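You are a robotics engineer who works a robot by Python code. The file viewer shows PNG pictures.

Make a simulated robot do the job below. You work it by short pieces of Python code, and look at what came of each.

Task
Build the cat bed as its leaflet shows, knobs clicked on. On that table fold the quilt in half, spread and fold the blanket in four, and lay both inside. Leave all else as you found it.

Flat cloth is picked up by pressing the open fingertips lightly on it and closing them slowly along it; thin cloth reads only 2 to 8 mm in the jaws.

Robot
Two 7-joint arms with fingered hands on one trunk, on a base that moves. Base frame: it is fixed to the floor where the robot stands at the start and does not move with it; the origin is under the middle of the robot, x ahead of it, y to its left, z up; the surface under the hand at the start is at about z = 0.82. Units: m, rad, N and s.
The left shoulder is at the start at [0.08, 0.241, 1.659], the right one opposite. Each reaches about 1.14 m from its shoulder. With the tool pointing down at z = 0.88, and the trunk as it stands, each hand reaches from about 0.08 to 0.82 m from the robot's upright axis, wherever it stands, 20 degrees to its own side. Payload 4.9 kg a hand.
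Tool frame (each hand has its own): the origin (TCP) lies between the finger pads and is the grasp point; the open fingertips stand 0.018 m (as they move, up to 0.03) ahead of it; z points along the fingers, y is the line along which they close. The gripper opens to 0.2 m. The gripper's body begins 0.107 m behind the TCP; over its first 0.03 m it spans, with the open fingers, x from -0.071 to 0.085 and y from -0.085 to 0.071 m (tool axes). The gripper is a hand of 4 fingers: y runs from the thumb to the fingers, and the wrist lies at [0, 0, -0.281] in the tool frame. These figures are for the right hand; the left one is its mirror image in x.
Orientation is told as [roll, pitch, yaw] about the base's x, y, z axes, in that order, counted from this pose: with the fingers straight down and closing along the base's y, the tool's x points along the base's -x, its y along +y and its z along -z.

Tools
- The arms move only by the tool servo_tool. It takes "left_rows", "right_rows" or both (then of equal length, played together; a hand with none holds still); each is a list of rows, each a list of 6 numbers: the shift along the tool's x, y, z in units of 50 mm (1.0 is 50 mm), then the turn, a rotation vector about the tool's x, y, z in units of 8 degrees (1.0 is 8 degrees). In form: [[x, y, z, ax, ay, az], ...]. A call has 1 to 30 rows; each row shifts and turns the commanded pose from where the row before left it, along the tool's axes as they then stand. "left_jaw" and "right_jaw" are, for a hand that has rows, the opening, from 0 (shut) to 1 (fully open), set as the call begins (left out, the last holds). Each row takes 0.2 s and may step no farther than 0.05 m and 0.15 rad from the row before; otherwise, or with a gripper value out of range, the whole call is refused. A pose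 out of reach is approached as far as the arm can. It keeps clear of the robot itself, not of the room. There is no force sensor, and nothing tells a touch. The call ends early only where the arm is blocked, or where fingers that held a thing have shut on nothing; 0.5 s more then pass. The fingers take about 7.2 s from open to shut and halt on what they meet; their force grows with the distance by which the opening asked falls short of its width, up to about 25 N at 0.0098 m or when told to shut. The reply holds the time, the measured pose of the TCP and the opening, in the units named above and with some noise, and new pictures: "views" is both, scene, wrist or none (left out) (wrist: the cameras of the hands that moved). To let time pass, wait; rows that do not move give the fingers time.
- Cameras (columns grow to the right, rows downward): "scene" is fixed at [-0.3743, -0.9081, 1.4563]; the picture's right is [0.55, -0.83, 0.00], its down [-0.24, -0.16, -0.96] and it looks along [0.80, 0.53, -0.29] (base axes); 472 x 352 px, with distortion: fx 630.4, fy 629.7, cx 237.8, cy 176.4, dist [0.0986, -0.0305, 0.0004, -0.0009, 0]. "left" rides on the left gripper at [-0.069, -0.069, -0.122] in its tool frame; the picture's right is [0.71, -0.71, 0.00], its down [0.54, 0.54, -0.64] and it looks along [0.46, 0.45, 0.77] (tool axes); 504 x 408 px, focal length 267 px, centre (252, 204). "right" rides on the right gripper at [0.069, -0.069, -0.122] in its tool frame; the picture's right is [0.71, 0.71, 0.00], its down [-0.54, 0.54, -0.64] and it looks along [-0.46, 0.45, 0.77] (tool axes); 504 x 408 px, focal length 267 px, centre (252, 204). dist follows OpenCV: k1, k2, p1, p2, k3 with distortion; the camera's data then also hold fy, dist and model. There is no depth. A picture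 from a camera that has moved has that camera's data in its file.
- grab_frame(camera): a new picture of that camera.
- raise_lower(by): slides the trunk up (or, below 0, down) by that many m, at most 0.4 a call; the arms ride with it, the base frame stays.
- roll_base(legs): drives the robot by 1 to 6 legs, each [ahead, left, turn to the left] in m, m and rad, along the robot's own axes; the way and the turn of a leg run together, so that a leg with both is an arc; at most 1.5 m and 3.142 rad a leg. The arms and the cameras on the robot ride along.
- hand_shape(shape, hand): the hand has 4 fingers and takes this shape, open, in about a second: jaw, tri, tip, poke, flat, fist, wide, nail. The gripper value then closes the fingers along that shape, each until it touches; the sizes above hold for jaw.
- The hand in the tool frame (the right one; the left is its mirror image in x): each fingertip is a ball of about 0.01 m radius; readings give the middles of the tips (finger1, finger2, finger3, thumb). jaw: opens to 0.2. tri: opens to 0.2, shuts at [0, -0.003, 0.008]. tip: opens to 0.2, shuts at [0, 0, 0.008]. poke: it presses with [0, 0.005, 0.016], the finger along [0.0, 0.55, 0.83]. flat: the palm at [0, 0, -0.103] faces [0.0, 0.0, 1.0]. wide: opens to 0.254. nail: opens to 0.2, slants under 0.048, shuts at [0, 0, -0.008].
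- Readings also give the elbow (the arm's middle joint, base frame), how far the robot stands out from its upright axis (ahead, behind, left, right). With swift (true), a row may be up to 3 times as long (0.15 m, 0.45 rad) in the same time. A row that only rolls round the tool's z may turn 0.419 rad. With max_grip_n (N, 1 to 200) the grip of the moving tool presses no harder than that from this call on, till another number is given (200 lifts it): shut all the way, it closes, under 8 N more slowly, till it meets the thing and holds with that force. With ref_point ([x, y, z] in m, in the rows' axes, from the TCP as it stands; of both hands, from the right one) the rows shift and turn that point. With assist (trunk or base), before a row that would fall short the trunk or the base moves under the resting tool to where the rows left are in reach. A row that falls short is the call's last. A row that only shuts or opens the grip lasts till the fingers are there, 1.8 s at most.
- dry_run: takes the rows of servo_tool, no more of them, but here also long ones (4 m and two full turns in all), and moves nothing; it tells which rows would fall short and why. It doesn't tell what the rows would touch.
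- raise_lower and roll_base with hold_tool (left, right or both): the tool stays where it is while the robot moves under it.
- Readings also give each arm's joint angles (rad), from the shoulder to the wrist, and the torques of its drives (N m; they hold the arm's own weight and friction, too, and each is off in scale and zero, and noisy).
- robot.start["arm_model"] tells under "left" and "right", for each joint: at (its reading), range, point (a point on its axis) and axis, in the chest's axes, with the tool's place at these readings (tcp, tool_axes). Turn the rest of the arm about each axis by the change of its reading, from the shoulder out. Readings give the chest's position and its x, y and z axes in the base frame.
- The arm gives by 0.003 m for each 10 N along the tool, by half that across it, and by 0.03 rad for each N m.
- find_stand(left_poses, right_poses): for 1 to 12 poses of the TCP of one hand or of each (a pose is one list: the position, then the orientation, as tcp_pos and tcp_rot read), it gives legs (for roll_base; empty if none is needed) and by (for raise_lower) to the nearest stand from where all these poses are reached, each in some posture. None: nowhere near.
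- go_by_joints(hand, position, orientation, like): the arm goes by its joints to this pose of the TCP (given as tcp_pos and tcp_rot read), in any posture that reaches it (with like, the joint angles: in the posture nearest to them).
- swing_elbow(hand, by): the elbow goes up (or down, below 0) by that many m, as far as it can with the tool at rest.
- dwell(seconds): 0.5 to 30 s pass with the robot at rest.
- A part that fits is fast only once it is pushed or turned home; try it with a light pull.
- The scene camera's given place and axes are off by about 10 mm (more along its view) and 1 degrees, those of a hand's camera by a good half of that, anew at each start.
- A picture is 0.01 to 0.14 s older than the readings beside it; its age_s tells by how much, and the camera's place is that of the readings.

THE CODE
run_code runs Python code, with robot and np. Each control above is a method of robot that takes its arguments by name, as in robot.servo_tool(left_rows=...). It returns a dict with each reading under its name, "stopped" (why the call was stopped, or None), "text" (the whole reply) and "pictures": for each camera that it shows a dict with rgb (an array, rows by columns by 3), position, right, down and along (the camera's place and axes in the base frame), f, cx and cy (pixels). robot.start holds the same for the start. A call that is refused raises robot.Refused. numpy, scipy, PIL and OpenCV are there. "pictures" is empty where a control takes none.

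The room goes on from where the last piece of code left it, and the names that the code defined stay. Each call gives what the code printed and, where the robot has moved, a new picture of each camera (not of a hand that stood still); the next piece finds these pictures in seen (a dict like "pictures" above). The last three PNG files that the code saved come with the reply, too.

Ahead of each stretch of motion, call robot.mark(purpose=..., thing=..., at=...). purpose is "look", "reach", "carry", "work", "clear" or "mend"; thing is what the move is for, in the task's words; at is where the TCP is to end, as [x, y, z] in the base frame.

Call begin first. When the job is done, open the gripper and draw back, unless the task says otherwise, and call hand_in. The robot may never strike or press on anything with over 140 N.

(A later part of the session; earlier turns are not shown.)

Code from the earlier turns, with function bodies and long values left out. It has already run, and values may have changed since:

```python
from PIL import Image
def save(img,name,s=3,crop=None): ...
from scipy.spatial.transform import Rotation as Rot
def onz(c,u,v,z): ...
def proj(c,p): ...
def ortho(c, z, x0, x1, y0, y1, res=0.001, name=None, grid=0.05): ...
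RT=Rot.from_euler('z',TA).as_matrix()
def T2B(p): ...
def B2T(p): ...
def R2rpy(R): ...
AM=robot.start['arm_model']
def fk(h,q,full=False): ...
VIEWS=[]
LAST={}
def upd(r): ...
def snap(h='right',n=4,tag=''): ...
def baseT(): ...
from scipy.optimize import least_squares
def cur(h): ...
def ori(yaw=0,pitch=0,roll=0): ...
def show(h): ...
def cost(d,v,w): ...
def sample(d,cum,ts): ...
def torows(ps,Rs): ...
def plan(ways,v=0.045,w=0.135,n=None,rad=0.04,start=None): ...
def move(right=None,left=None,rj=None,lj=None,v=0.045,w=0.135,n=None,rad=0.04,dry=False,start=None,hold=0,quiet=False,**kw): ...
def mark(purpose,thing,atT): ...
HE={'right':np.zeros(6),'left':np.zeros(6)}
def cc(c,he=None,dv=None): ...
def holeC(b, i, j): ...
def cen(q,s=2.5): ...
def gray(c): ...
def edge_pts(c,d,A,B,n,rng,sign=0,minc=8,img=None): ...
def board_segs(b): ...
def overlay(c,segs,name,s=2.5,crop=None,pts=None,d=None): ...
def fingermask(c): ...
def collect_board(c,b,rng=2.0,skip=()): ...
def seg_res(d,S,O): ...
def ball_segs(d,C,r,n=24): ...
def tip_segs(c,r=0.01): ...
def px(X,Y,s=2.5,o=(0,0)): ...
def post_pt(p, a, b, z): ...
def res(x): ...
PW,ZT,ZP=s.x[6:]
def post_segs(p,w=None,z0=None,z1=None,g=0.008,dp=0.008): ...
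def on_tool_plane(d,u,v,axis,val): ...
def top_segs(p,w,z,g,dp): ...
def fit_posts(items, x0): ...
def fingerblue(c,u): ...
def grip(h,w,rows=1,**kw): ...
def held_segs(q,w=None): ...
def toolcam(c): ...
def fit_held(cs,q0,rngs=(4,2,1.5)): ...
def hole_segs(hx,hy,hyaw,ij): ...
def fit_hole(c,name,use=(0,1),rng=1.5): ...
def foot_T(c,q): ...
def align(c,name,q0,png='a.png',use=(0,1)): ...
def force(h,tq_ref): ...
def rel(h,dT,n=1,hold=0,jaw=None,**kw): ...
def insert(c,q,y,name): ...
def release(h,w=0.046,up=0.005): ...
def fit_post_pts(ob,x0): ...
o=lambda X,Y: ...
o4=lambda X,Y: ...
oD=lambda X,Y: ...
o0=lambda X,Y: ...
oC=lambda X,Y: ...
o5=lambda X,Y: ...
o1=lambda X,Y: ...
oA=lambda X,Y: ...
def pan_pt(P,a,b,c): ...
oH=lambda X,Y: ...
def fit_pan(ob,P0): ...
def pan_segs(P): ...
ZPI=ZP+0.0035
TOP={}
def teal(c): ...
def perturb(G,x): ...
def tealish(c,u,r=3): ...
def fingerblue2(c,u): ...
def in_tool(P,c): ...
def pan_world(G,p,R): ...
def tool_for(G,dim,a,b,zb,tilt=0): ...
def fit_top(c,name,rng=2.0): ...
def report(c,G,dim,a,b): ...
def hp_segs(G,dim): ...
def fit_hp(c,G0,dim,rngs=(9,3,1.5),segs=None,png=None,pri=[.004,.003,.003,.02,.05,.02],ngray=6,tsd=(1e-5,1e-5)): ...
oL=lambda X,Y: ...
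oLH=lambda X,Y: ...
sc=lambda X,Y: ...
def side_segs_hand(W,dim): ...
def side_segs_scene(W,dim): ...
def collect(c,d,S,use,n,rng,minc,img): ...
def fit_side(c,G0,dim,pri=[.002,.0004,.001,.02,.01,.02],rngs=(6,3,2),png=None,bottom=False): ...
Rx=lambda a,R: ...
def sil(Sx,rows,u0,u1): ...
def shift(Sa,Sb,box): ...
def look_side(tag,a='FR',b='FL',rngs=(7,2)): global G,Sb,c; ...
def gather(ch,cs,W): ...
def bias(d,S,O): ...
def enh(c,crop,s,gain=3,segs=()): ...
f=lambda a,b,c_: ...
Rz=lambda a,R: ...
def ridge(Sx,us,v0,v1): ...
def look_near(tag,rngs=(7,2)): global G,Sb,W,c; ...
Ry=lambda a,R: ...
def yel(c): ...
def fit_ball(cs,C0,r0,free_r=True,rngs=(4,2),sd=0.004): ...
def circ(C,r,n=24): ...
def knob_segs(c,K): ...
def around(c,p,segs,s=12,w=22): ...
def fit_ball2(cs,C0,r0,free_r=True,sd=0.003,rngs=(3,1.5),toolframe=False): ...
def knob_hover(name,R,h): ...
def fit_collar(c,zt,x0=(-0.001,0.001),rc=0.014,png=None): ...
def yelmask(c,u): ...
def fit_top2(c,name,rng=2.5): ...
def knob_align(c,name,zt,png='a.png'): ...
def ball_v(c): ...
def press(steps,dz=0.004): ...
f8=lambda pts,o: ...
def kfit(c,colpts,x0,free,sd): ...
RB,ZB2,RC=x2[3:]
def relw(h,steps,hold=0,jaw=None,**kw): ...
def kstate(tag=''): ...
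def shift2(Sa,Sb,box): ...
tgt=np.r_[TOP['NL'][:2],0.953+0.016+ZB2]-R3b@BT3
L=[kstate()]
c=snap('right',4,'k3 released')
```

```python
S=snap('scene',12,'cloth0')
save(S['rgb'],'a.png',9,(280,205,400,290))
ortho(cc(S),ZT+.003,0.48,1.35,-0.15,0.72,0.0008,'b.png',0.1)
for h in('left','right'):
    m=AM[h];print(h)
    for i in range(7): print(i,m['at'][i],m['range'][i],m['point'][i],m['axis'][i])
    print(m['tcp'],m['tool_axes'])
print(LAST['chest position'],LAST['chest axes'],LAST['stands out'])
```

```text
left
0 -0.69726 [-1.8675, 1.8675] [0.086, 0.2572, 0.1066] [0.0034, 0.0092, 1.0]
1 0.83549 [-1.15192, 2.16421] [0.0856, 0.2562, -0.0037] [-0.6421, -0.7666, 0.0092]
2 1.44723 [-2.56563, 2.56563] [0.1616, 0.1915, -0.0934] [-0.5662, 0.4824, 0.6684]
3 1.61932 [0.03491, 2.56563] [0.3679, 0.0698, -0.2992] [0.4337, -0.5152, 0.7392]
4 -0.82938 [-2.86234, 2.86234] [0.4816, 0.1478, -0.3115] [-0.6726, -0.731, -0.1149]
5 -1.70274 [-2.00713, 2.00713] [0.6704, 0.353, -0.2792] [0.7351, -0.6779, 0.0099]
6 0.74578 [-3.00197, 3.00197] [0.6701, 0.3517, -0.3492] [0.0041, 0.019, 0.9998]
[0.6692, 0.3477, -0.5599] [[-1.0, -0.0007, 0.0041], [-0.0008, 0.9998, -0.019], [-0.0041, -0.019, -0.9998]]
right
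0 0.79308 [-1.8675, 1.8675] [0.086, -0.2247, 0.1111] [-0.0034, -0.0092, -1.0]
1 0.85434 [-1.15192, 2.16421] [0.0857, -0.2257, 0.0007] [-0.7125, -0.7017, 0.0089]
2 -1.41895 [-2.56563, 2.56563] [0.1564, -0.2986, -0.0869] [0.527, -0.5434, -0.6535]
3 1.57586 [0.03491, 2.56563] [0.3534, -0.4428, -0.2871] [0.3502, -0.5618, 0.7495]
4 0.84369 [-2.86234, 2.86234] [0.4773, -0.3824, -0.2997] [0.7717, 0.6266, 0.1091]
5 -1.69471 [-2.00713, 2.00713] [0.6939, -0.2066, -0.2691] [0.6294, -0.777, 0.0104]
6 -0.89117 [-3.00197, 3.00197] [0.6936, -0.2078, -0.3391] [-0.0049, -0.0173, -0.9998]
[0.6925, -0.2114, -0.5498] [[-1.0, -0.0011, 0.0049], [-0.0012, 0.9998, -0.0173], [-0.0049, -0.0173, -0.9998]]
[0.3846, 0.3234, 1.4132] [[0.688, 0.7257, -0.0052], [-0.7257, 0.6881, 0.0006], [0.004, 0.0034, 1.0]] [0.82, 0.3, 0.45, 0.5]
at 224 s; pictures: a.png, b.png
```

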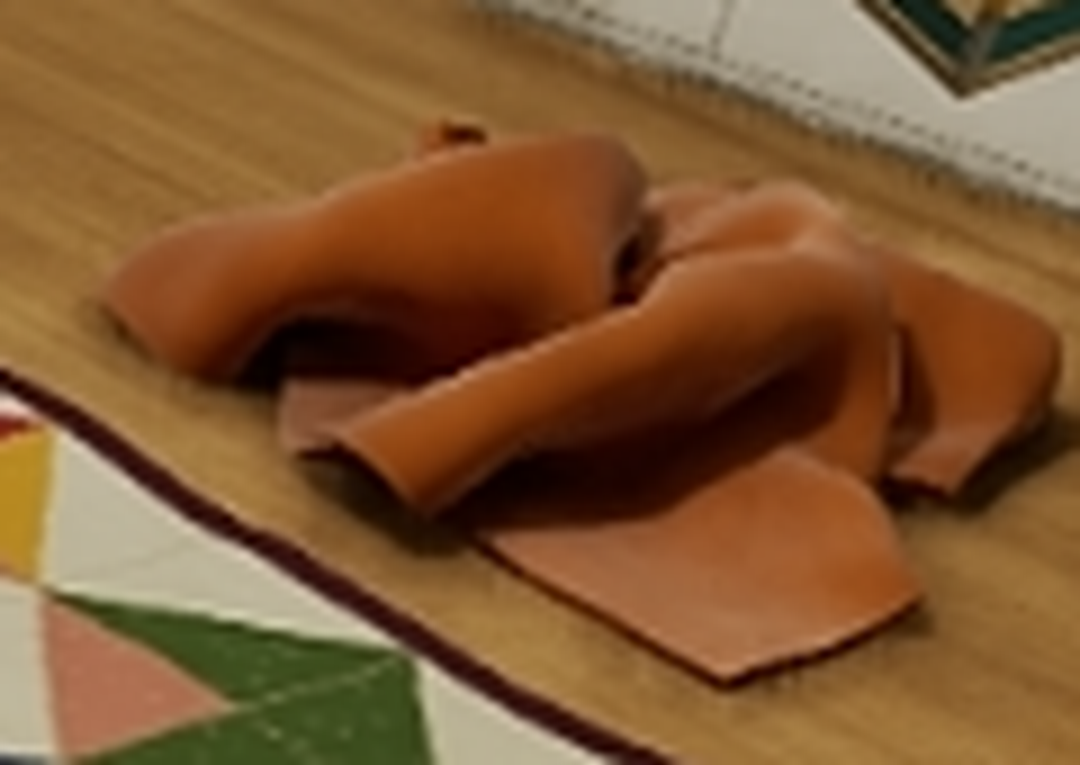

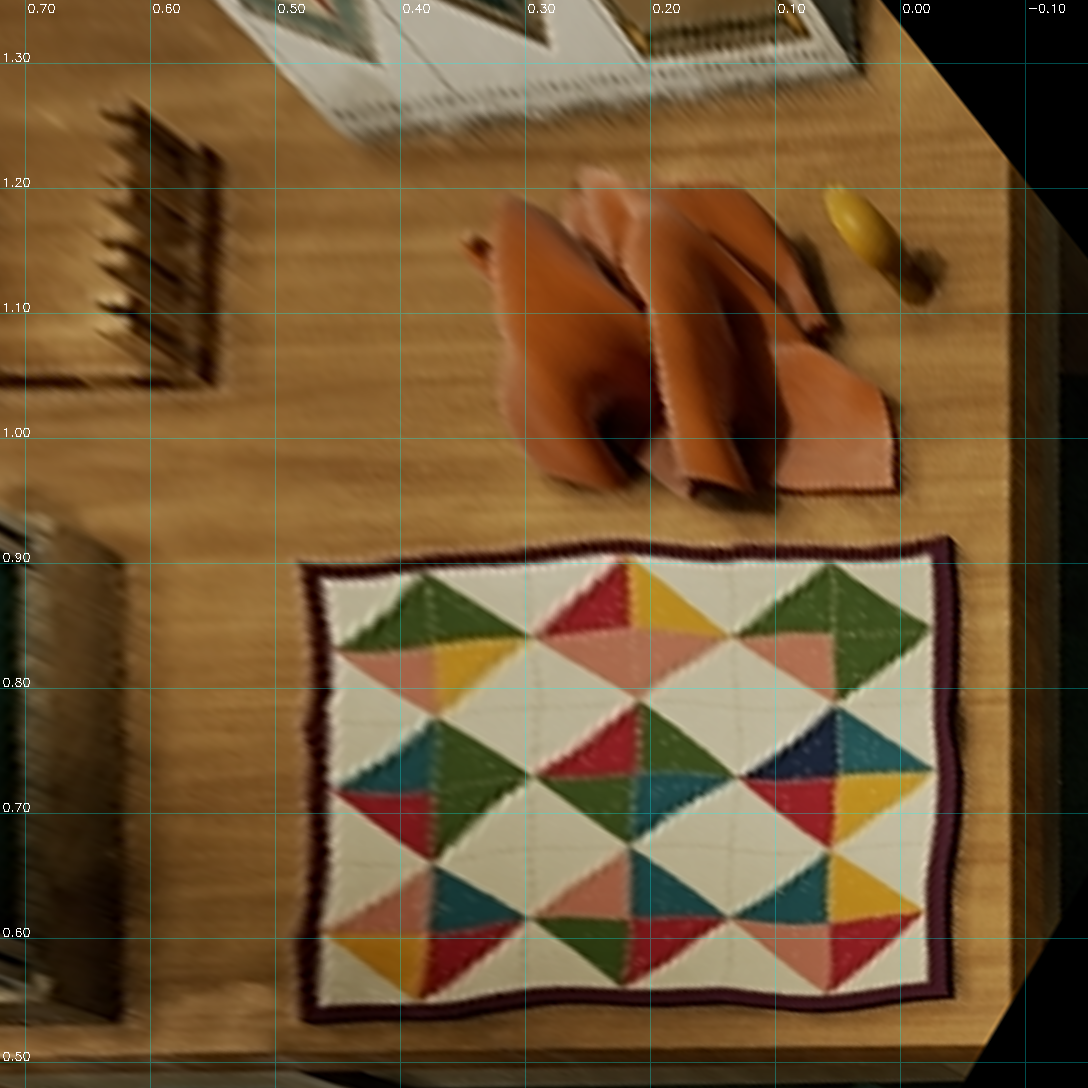

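```python
pr,Rr=cur('right');pl,Rl=cur('left')
bx,by,bh=baseT();print(bx,by,bh)
def rob(a,l,z,h=None):
    "point given in the robot's own axes -> table frame"
    bx,by,bh=baseT();t=np.radians(bh if h is None else h);return np.array([bx+a*np.cos(t)-l*np.sin(t),by+a*np.sin(t)+l*np.cos(t),z])
wr=[(np.r_[pr[:2],1.04],Rr),(rob(0.70,-0.25,1.08),ori(bh-40,0,0))]
wl=[(np.r_[pl[:2]+[0,-0.01],0.94],Rl),(rob(0.55,0.42,1.10),ori(bh,0,0))]
print(wr[-1][0],wl[-1][0])
r=move(right=wr,left=wl,dry=True)
```

```text
0.22163662929704125 0.4427774774690396 70.11065186218826
[0.69486779 1.01597227 1.08      ] [0.01380165 1.10285673 1.1       ]
9 rows: every row is in reach
left fingertips at the last pose, as now bent (base frame): [[0.523, 1.088, 1.091], [0.367, 1.083, 1.091], [0.373, 0.927, 1.091], [0.528, 0.932, 1.091]]
right fingertips at the last pose, as now bent (base frame): [[1.006, 0.655, 1.072], [1.036, 0.694, 1.072], [1.073, 0.662, 1.073], [1.044, 0.628, 1.072]]
at 224 s; pictures: scene
```

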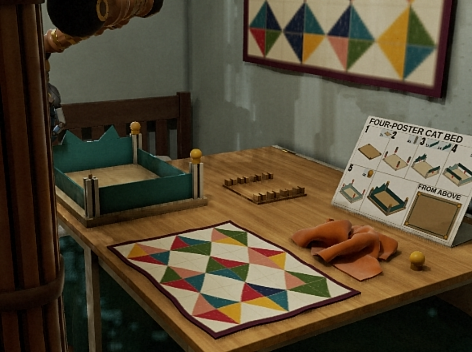

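```python
wl=[(np.r_[pl[:2]+[0,-0.01],0.94],Rl),(rob(0.58,0.38,1.11),ori(bh,0,0))]
mark('clear','third knob on the near left post',wr[-1][0])
move(right=wr,left=wl,lj=0.11)
mark('reach','fourth knob',rob(0.70,-0.25,1.08,12))
r=upd(robot.roll_base(legs=[[0,0,float(np.radians(12-bh))]]));print(r['stopped'],baseT());show('right');show('left')
cR=snap('right',4,'turned');cL=snap('left',4,'turned');S=snap('scene',8,'turned')
save(cR['rgb'],'a.png',2.2);save(cL['rgb'],'b.png',2.2)
```

```text
right T [0.6957 1.0165 1.0803] rpy [ 0.17 -0.08 30.2 ] w 0.0499 q [0.78, 1.805, -1.904, 1.745, 1.751, -1.204, 0.014] elb [0.86 0.66 1.5 ]
   rows 8 err mm [0.8 0.6 0.3] deg [0.18 0.02 0.09] t 226.5
left T [0.0598 1.1167 1.1089] rpy [ 0.08  0.02 70.31] w 0.1096 q [-0.686, 1.389, 1.497, 2.068, -1.442, -1.719, 0.215] elb [0.38 0.86 1.33]
   rows 8 err mm [-1.9 -0.8 -1.1] deg [0.01 0.08 0.2 ] t 226.5
None (np.float64(0.21973740678363768), np.float64(0.4401085912135801), np.float64(11.726252538357372))
right T [0.9604 0.3467 1.0797] rpy [  0.06  -0.02 -27.78] w 0.0499 q [0.778, 1.803, -1.906, 1.744, 1.751, -1.206, 0.014] elb [0.74 0.02 1.5 ]
left T [0.708  0.938  1.1086] rpy [ 0.12  0.05 12.31] w 0.1096 q [-0.686, 1.389, 1.497, 2.068, -1.442, -1.719, 0.215] elb [0.66 0.53 1.33]
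at 230 s; pictures: scene, right, left, a.png, b.png
```

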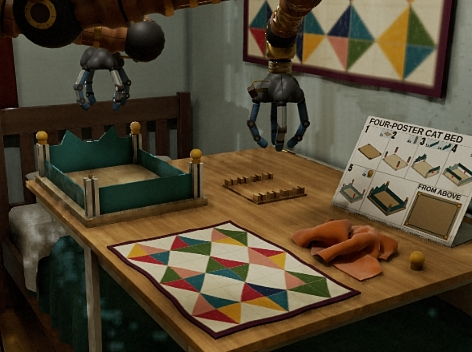

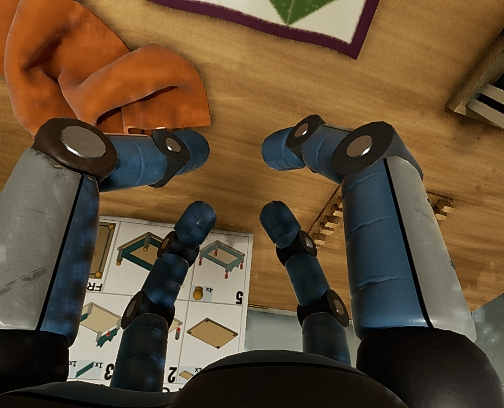

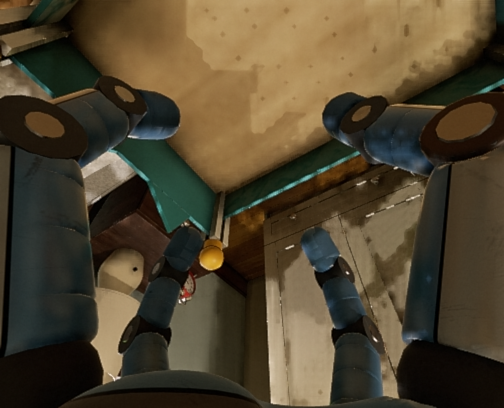

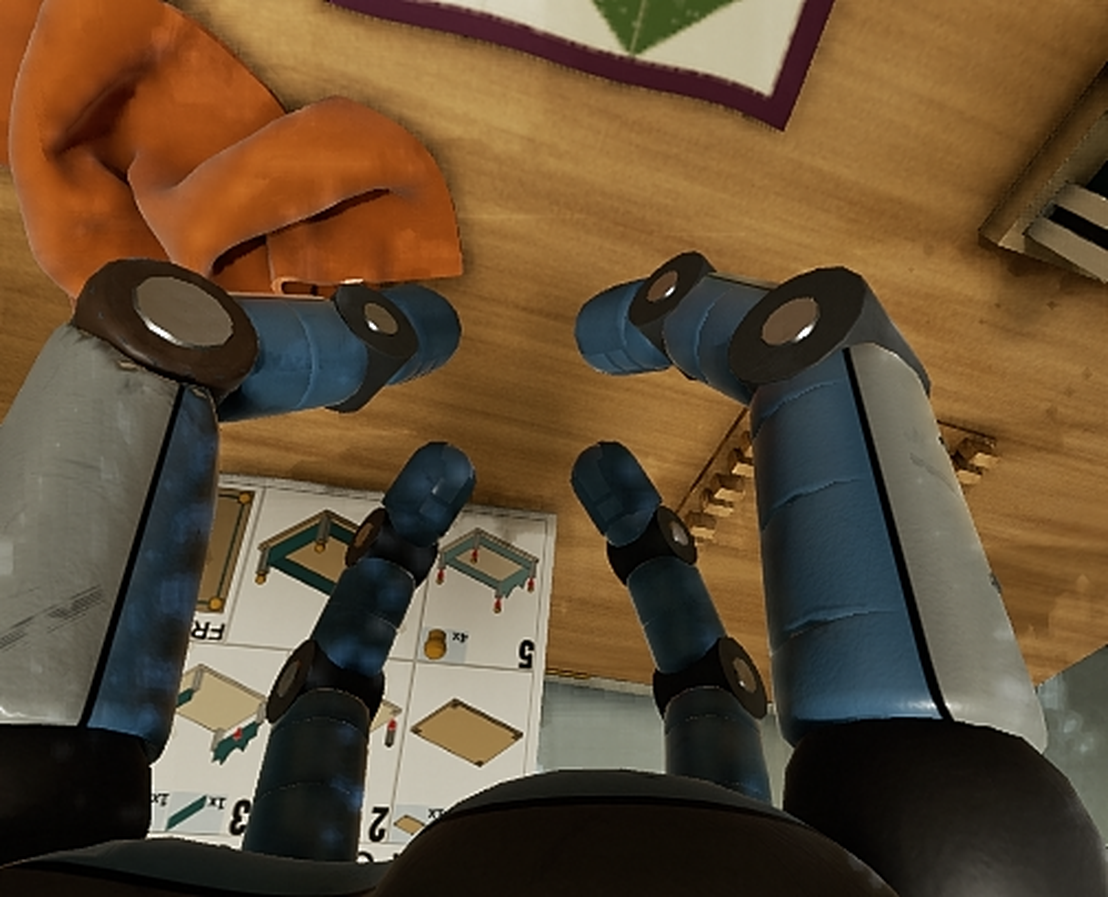

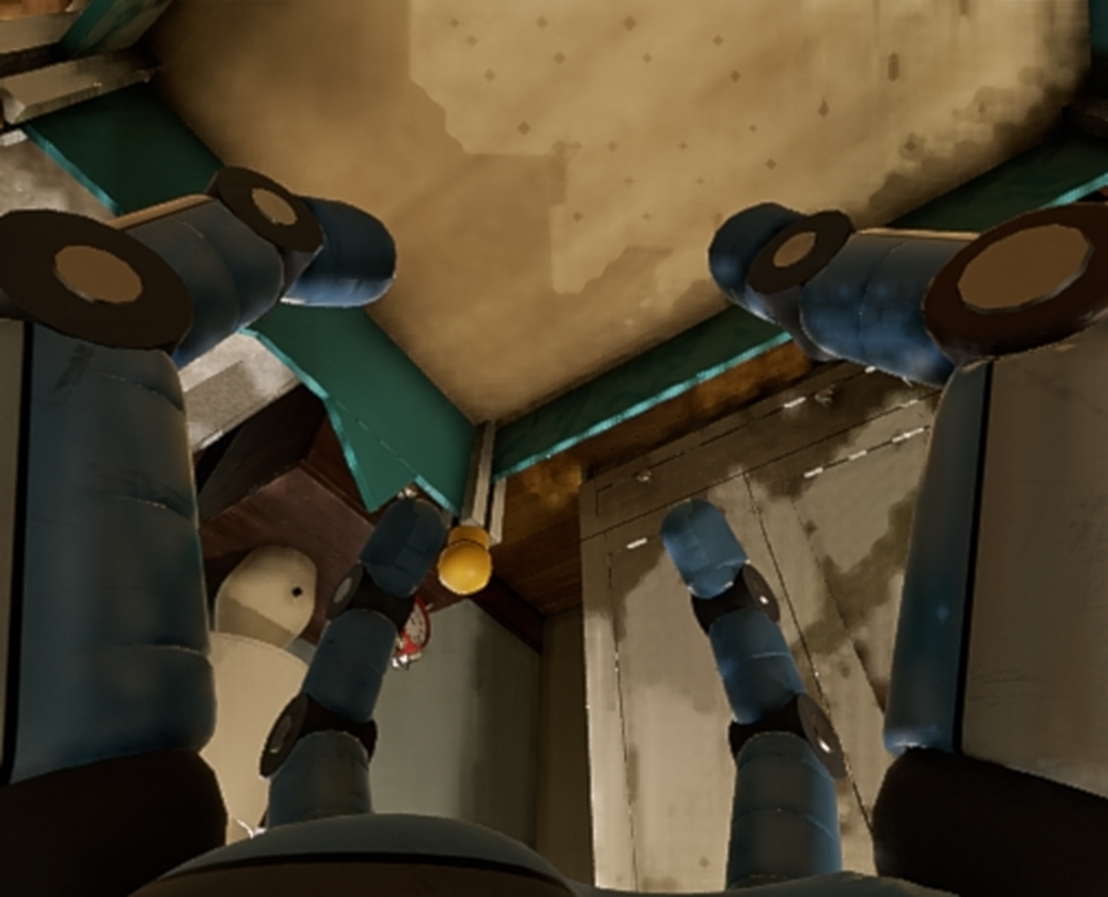

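```python
def bedsegs():
    S=[]
    for k in TOP: S+=post_segs(np.r_[TOP[k][:2],0],None,0.8414,ZPI)
    return S
def knobsegs(c): return sum([ball_segs(cc(c),np.r_[TOP[k][:2],0.954+ZB2],RB) for k in('FR','FL','NL')],[])
Image.fromarray(np.vstack([overlay(c,bedsegs()+knobsegs(c),None,2.2,(0,0,504,290)) for c in(cR,cL)])).save('a.png')
K4=np.array([1.13,-0.002,0.845]);R4=Rz(-17,Ry(-7,ori(-45,0,0)));BT=np.array([0.0003,0.0018,0.008])
g=K4-R4@BT
way=[(np.r_[1.05,0.17,1.06],Rz(-8,Ry(-3,ori(-38,0,0)))),(g+[-0.025,0.02,0.13],R4),(g+[-0.006,0.002,0.065],R4)]
r=move(right=way+[(g,R4)],dry=True)
print(HE)
```

```text
14 rows: every row is in reach
right fingertips at the last pose, as now bent (base frame): [[1.031, -0.415, 0.842], [1.069, -0.446, 0.848], [1.036, -0.483, 0.848], [0.999, -0.452, 0.842]]
{'right': array([ 0.00572151,  0.0047985 ,  0.00009641, -0.00531563,  0.00920286,  0.0011117 ]), 'left': array([0., 0., 0., 0., 0., 0.]), 'scene': array([ 0.01000957,  0.02411269,  0.01379791, -0.00046948, -0.01707747, -0.01798182])}
at 230 s; pictures: scene, a.png
```

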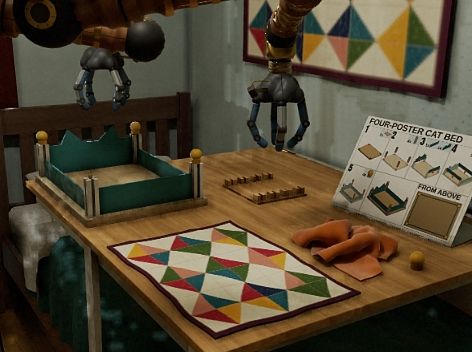

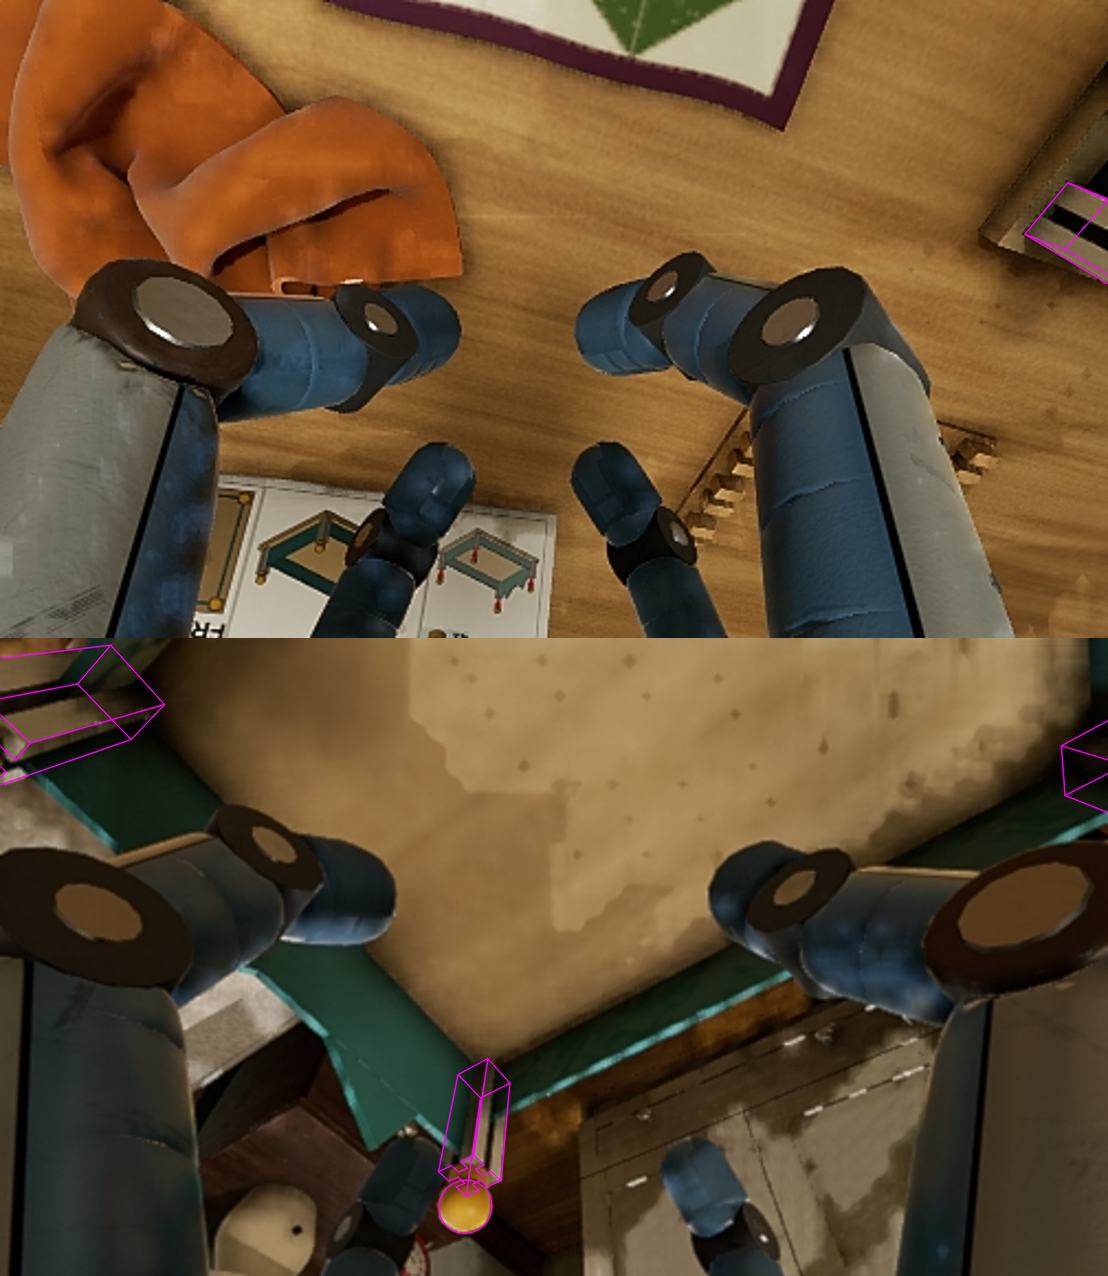

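```python
mark('reach','fourth knob',way[-1][0])
move(right=[(np.r_[1.075,0.16,1.06],Rz(-8,Ry(-2,ori(-40,0,0))))])
cB1=snap('right',4,'overBlanket')
move(right=way[1:])
c=snap('right',6,'k4');cB2=c
save(cB1['rgb'],'a.png',2.4);save(c['rgb'],'b.png',2.4);u=proj(cc(c),K4);print(u)
u=u.round().astype(int)
Image.fromarray(overlay(c,ball_segs(cc(c),K4,RB)+circ([*K4[:2],ZT],RC),None,7,(u[0]-50,u[1]-50,u[0]+50,u[1]+50))).save('c.png')
```

```text
right T [1.075  0.1598 1.0604] rpy [  1.17  -1.19 -48.02] w 0.0499 q [0.906, 1.733, -1.948, 1.386, 1.789, -1.213, -0.11] elb [ 0.71 -0.03  1.47]
   rows 7 err mm [ 0.  -0.2  0.4] deg [ 0.18  0.31 -0.01] t 231.4
right T [ 1.1217 -0.0022  0.9184] rpy [  4.95  -5.07 -62.12] w 0.0499 q [0.941, 1.51, -2.04, 1.021, 1.693, -1.033, -0.195] elb [ 0.71 -0.05  1.36]
   rows 7 err mm [ 0.1 -1.3  0.6] deg [-0.12 -0.05  0.09] t 233.3
[242.98000519 137.10466611]
at 233 s; pictures: scene, right, a.png, b.png, c.png
```

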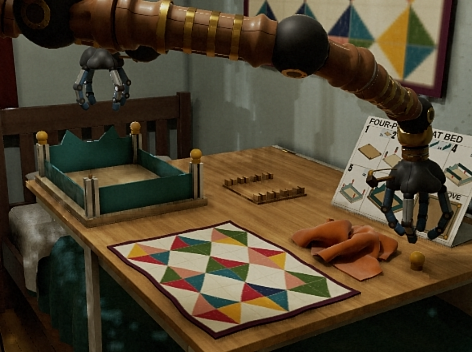

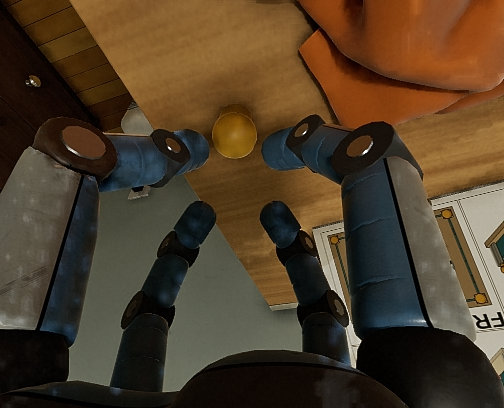

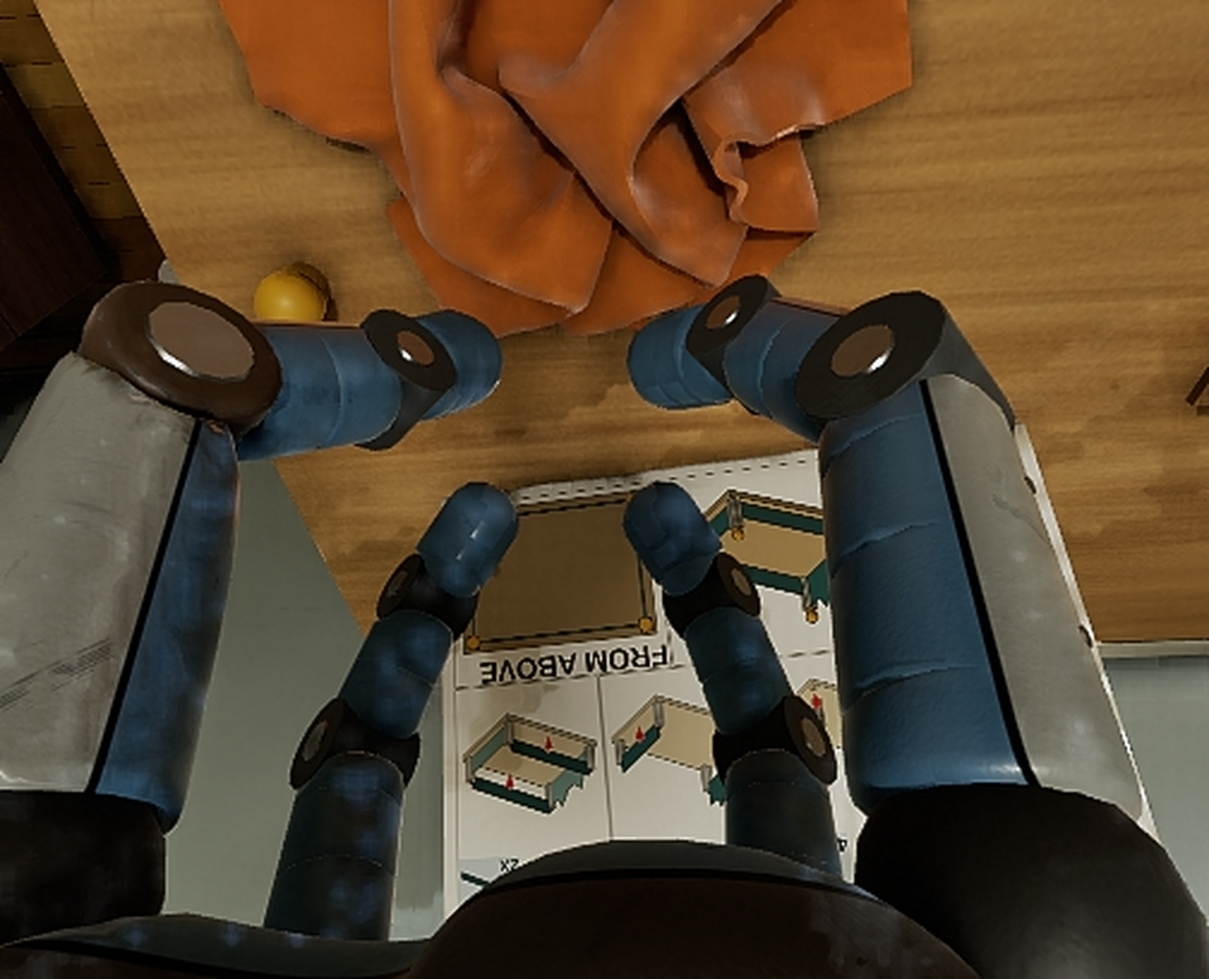

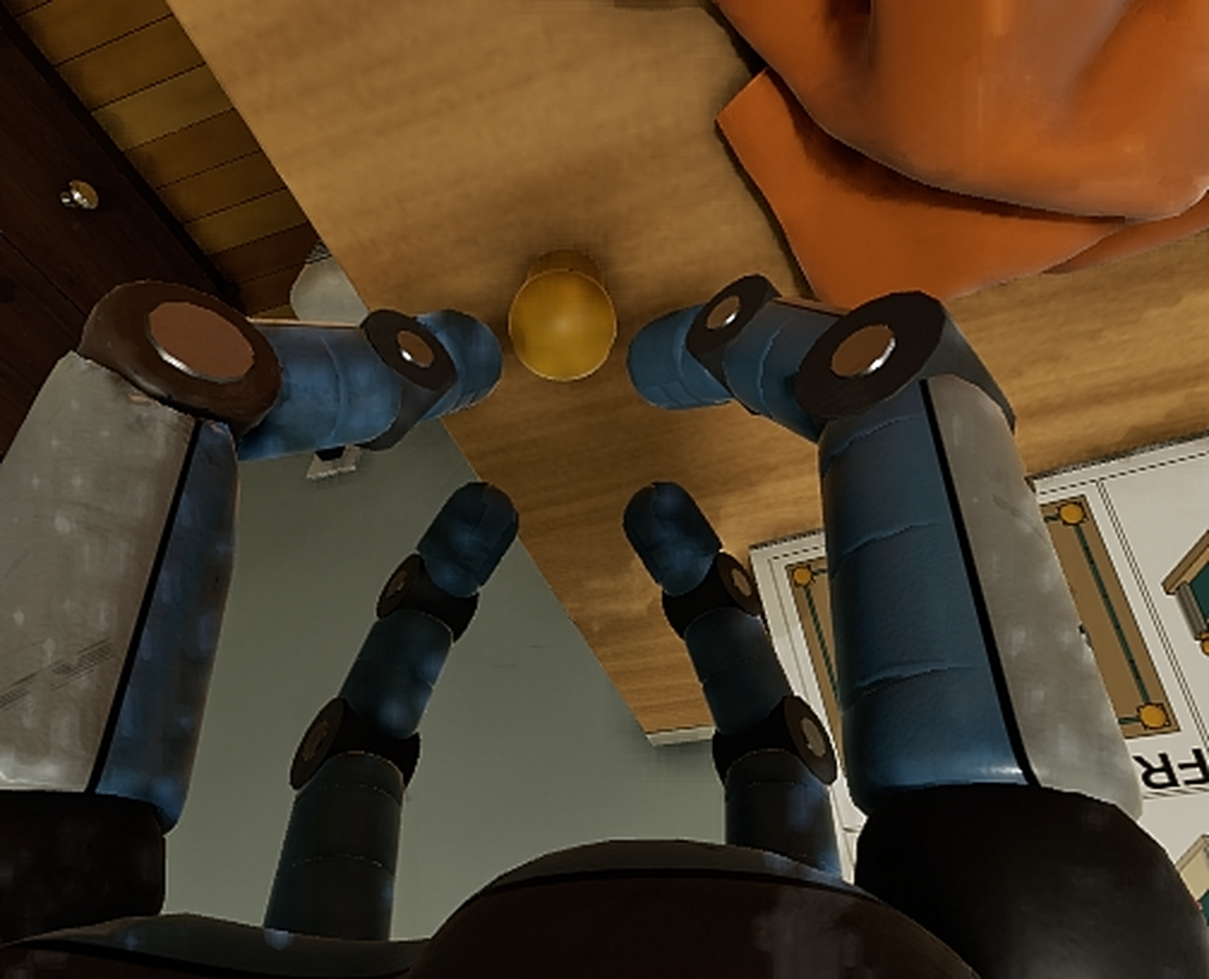

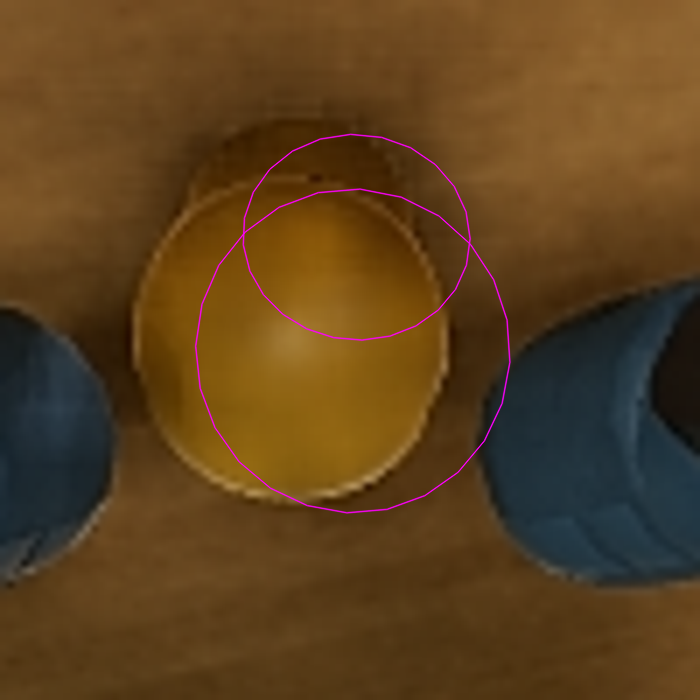

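```python
d=cc(c);K0=onz(d,u[0]-50+290/7-.5,u[1]-50+338/7-.5,0.845)
b=fit_ball2([c],K0,RB,False,np.array([.004,.004,.0001]))
K4=onz(d,*proj(d,b[:3]),0.845);g=K4-R4@BT;print(g)
mark('reach','fourth knob',g)
move(right=[(g,R4)],v=0.025,rj=0.046)
c=snap('right',6,'k4 low');d=cc(c)
b=fit_ball2([c],K4,RB,False,np.array([.003,.003,.003]));bt=d['tR'].T@(b[:3]-d['tp']);print('ball in tool',bt.round(4),BT)
if np.linalg.norm((bt-BT)[:2])<0.0025 and abs(bt[2]-BT[2])<0.003:
    r=grip('right',0);T_=np.array(r['right_fingertips']);BT=np.array([(T_[0,0]+T_[2,0])/2,(T_[1,1]+T_[3,1])/2,0.008])
    c=snap('right',6,'k4 held');b=fit_ball2([c],BT,RB,False,np.array([.0002,.0002,.003]),toolframe=True);BT[2]=b[2]
```

```text
[ 1.1264 -0.0082  0.8451  0.0178] [48] 0.2
[ 1.12402728 -0.00903904  0.85281111]
right T [ 1.1254 -0.0086  0.8529] rpy [  4.96  -5.13 -62.15] w 0.046 q [0.885, 1.398, -2.051, 0.862, 1.686, -0.983, -0.272] elb [ 0.71 -0.02  1.31]
   rows 4 err mm [1.4 0.4 0.1] deg [-0.17 -0.08  0.06] t 235.1
[ 1.1271 -0.008   0.8442  0.0178] [42] 0.25
ball in tool [0.0005 0.001  0.0089] [0.0003 0.0018 0.008 ]
grip right 0.0304 [[0.0245, -0.0001, 0.0079], [-0.0007, 0.0246, 0.0083], [-0.025, -0.0008, 0.0071], [-0.0004, -0.0245, 0.0077]] None t 236.6
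[-0.0003  0.0004  0.0091  0.0178] [30] 0.18
at 237 s; pictures: scene, right
```

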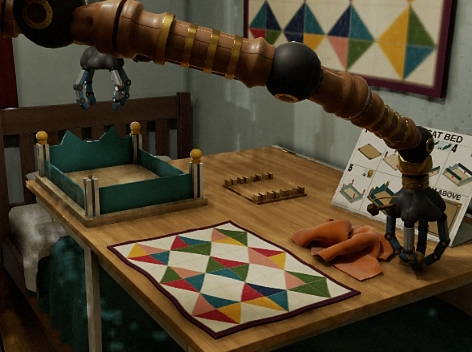

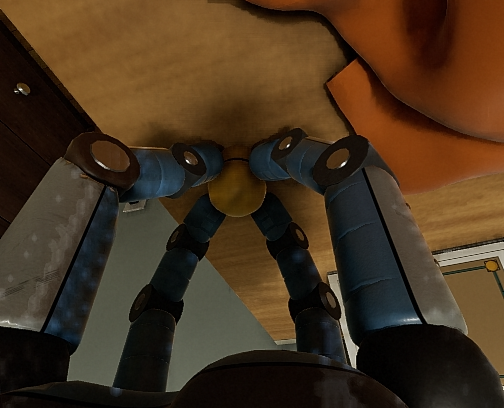

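```python
ims=[ortho(cc(c_),ZT+.01,0.92,1.25,-0.03,0.36,0.0006,None,0.05) for c_ in(cR,cB1,cB2,S)]
Image.fromarray(np.vstack([np.hstack(ims[:2]),np.hstack(ims[2:])])).save('a.png')
save(cB1['rgb'],'b.png',4.2,(85,0,390,150));save(cR['rgb'],'c.png',5.5,(0,0,220,150))
```

```text
at 237 s; pictures: a.png, b.png, c.png
```

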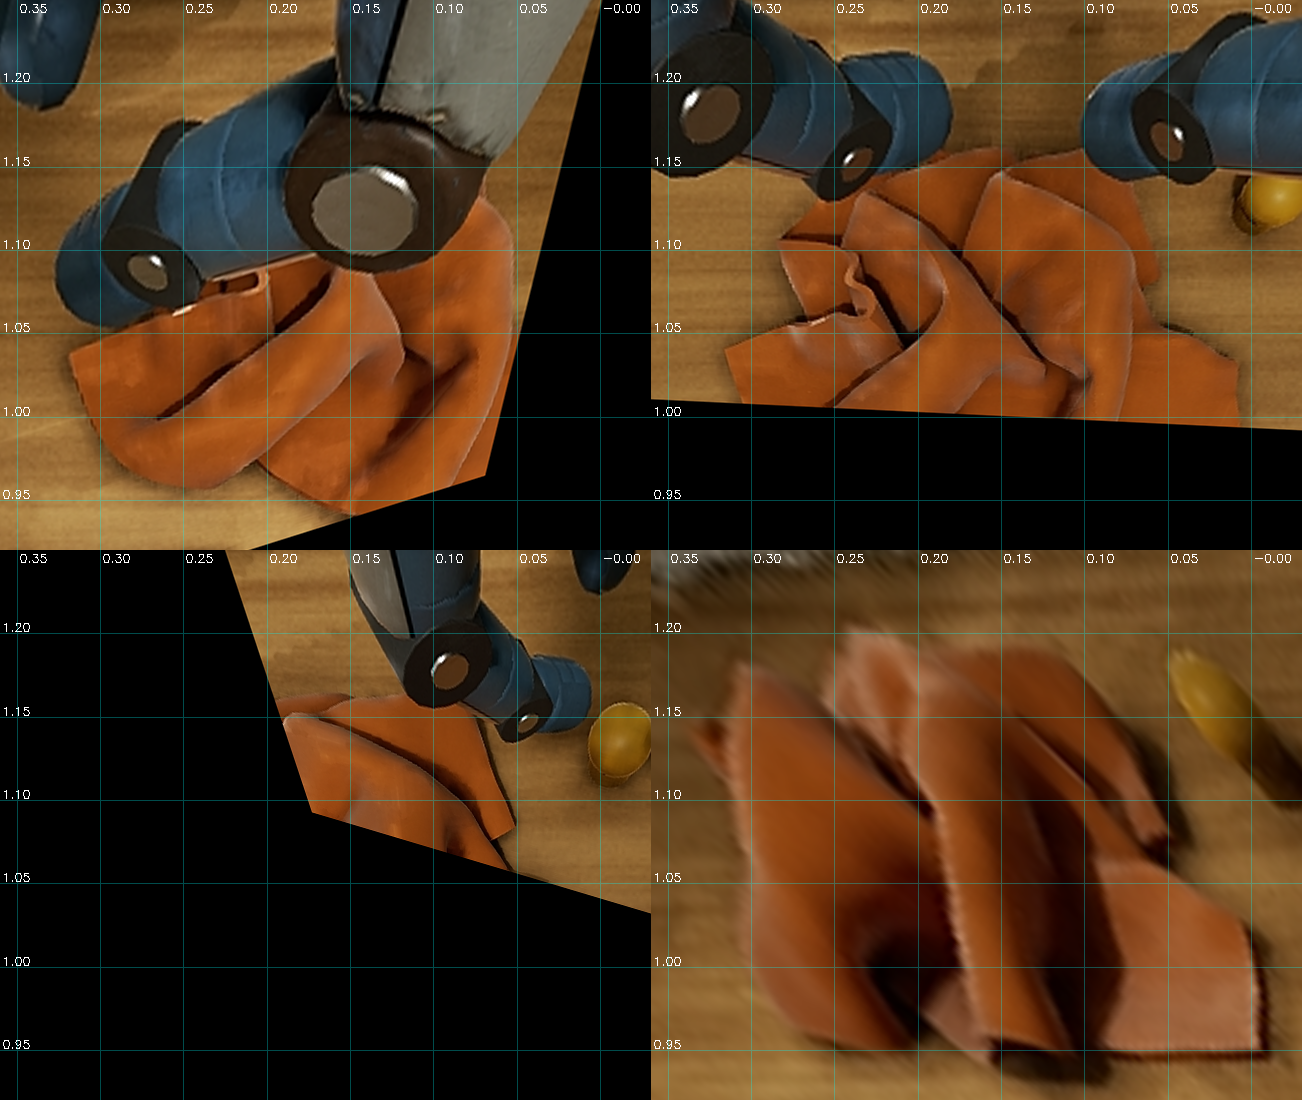

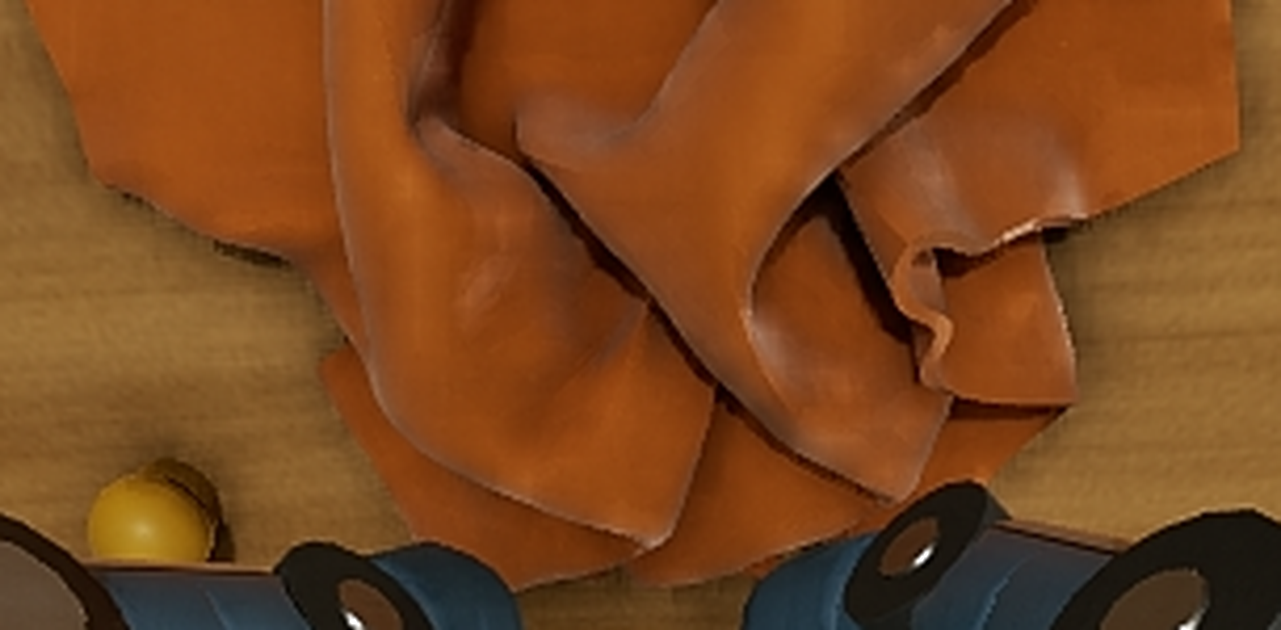

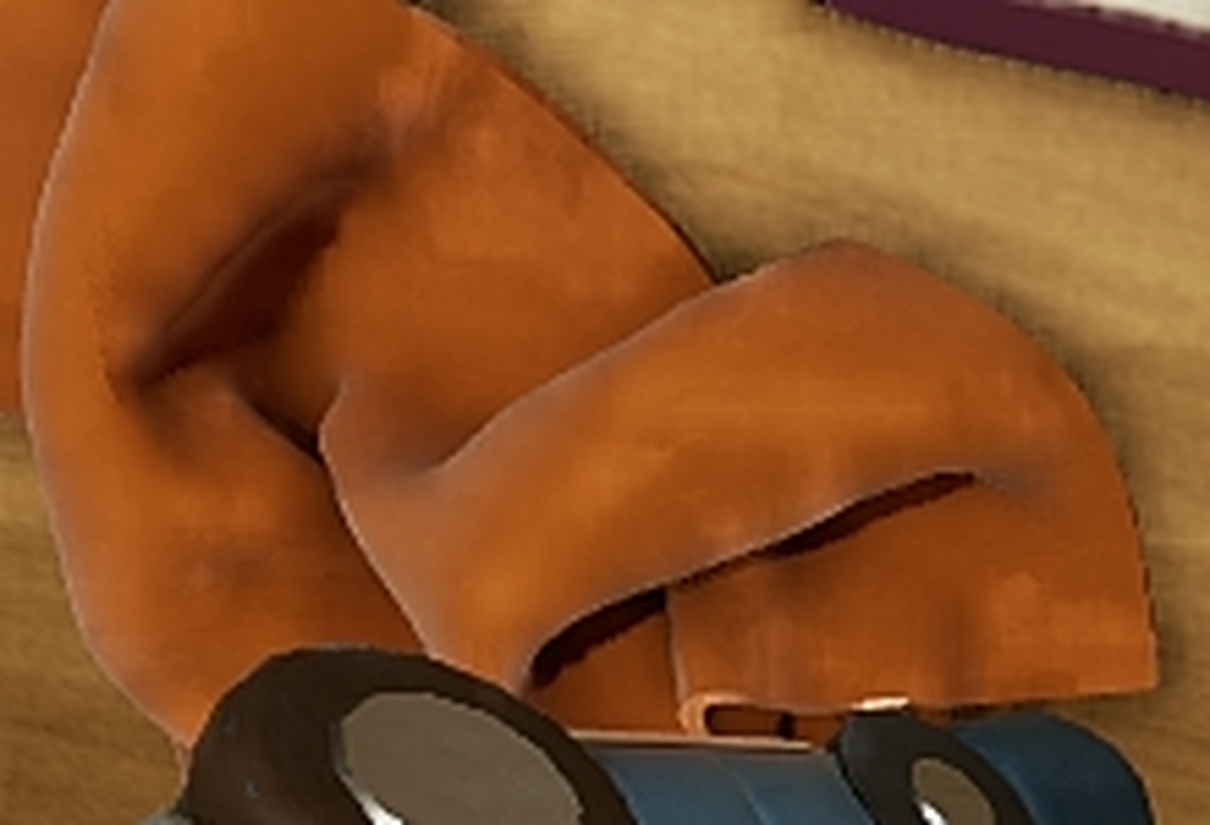

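```python
def chestT(base=None,dz=0):
    C=np.array(LAST['chest axes']).T;p=np.array(LAST['chest position'])+[0,0,dz];C=RT.T@C;p=B2T(p)
    if base is not None:
        bx,by,bh=baseT();Q=Rot.from_euler('z',np.radians(base[2]-bh)).as_matrix();C=Q@C;p=Q@(p-[bx,by,0])+[base[0],base[1],0]
    return p,C
def fkT(h,q,ch):
    t,R,pts,axs=fk(h,q,True);p,C=ch;return p+C@t,C@R,p+pts@C.T
def ik(h,p,R,q0,ch,wq=0.02):
    lo,hi=np.array(AM[h]['range']).T
    def f(q):
        t,Rt,_=fkT(h,q,ch);return np.r_[(t-p)*10,Rot.from_matrix(Rt@R.T).as_rotvec()*2,(q-q0)*wq]
    s=least_squares(f,np.clip(q0,lo+.02,hi-.02),bounds=(lo+.01,hi-.01));return s.x,np.linalg.norm(s.fun[:3])/10,np.degrees(np.linalg.norm(s.fun[3:6])/2)
ch=chestT(dz=0.17);qL=np.array(LAST['left_joint angles']);print(fkT('left',qL,ch)[0])
qm=np.array([0.9,1.5,-1.9,1.9,1.6,-1.2,0.0])
for P,yaw in(([0.72,0.92,1.2],-128),([0.72,0.92,1.2],-90),([0.72,0.92,1.2],-45)):
    q,e,a=ik('left',np.array(P),ori(yaw,0,0),qm,ch);print(q.round(2),e,a,fkT('left',q,ch)[2][3].round(2))
for s in np.linspace(0,1,7):
    t,R,pts=fkT('left',qL+(q-qL)*s,ch);print(t.round(2),R[:,2].round(2),pts[3].round(2))
```

```text
[0.70945748 0.95068781 1.2722803 ]
[ 1.15  1.69 -1.88  2.06  1.52 -1.24  0.03] 4.227750240495117e-06 0.0018520477137728682 [0.39 1.14 1.62]
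[ 1.16  1.67 -1.87  2.06  1.51 -1.26  0.69] 8.980398117170819e-06 0.006699207682954896 [0.39 1.14 1.61]
[ 1.17  1.65 -1.85  2.06  1.49 -1.29  1.47] 1.6659732799760245e-05 0.012929440009636339 [0.39 1.14 1.6 ]
[0.71 0.95 1.27] [-0.   -0.01 -1.  ] [0.67 0.54 1.5 ]
[0.79 1.15 1.61] [ 0.56  0.55 -0.61] [0.71 0.67 1.54]
[0.77 1.11 1.98] [0.72 0.68 0.13] [0.7  0.79 1.57]
[0.81 0.86 2.11] [0.84 0.28 0.46] [0.67 0.9  1.59]
[0.95 0.69 1.9 ] [ 1.   -0.04  0.05] [0.61 1.   1.6 ]
[0.97 0.77 1.52] [ 0.74  0.02 -0.67] [0.51 1.08 1.6 ]
[0.72 0.92 1.2 ] [-0. -0. -1.] [0.39 1.14 1.6 ]
at 237 s; pictures: none, as the robot has not moved
```

```python
p,R=cur('right')
mark('carry','fourth knob to the near right post',p+[0,0,0.24])
r=upd(robot.raise_lower(by=0.24));print(r['stopped'],r['right_gripper_width']);show('right');show('left')
P=np.array([0.68,0.94,1.20]);RL=ori(-90,0,0)
q,e,a=ik('left',P,RL,qm,chestT());print(q.round(2),e,a,fkT('left',q,chestT())[2][3].round(2))
def poseB(p,R): return [float(x) for x in T2B(p)],[float(x) for x in R2rpy(RT@R)]
print(poseB(*cur('left')),LAST['left_tcp_pos'],LAST['left_tcp_rot'])
```

```text
None 0.0304
right T [ 1.1257 -0.0088  1.0919] rpy [  4.91  -5.08 -62.14] w 0.0304 q [0.885, 1.401, -2.059, 0.866, 1.693, -0.979, -0.272] elb [ 0.71 -0.02  1.55]
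left T [0.7084 0.9372 1.3482] rpy [ 0.14  0.04 12.33] w 0.1096 q [-0.684, 1.391, 1.501, 2.068, -1.44, -1.717, 0.211] elb [0.66 0.53 1.57]
[ 1.24  1.57 -1.97  2.08  1.35 -1.23  0.67] 1.0042729874971583e-05 0.007904170788062045 [0.35 1.15 1.63]
([1.0213350790157516, 0.5805534653366546, 1.3482156612905314], [0.002358333019778072, 0.0007662883068968451, -0.1914831420027489]) [1.0217, 0.5807, 1.3485] [0.002, 0.002, -0.192]
at 240 s; pictures: scene, right, left
```

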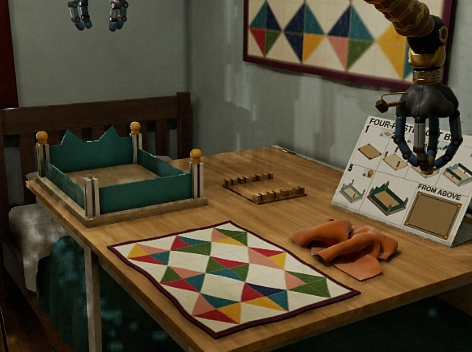

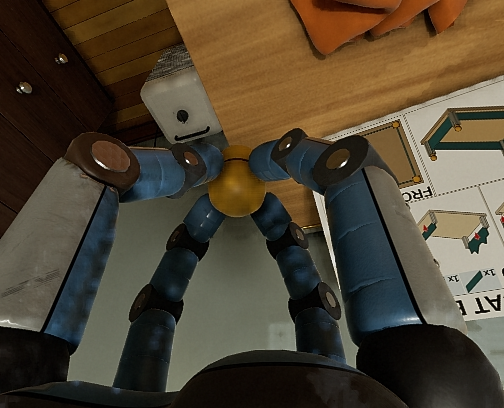

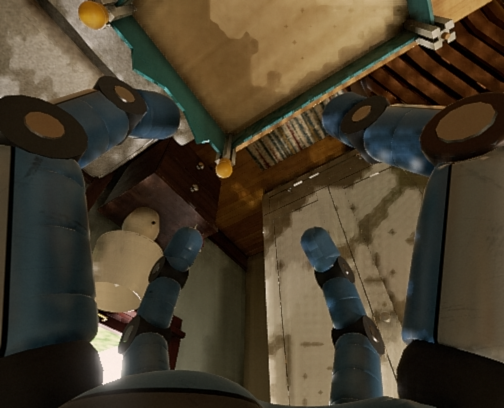

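```python
cL2=snap('left',4,'left high')
P=np.array([0.70,0.94,1.24])
q,e,a=ik('left',P,RL,qm,chestT());pb,ob=poseB(P,RL)
mark('reach','quilt',P)
try:
    r=upd(robot.go_by_joints(hand='left',position=pb,orientation=ob,like=[float(x) for x in q]));print(r['stopped'],r['t'],r['text'][:300])
except robot.Refused as e: print('REFUSED',e)
show('left');show('right')
```

```text
REFUSED it found no way there; nothing moved
left T [0.7084 0.9372 1.3482] rpy [ 0.14  0.04 12.33] w 0.1096 q [-0.684, 1.391, 1.501, 2.068, -1.44, -1.717, 0.211] elb [0.66 0.53 1.57]
right T [ 1.1257 -0.0088  1.0919] rpy [  4.91  -5.08 -62.14] w 0.0304 q [0.885, 1.401, -2.059, 0.866, 1.693, -0.979, -0.272] elb [ 0.71 -0.02  1.55]
at 240 s; pictures: scene
```

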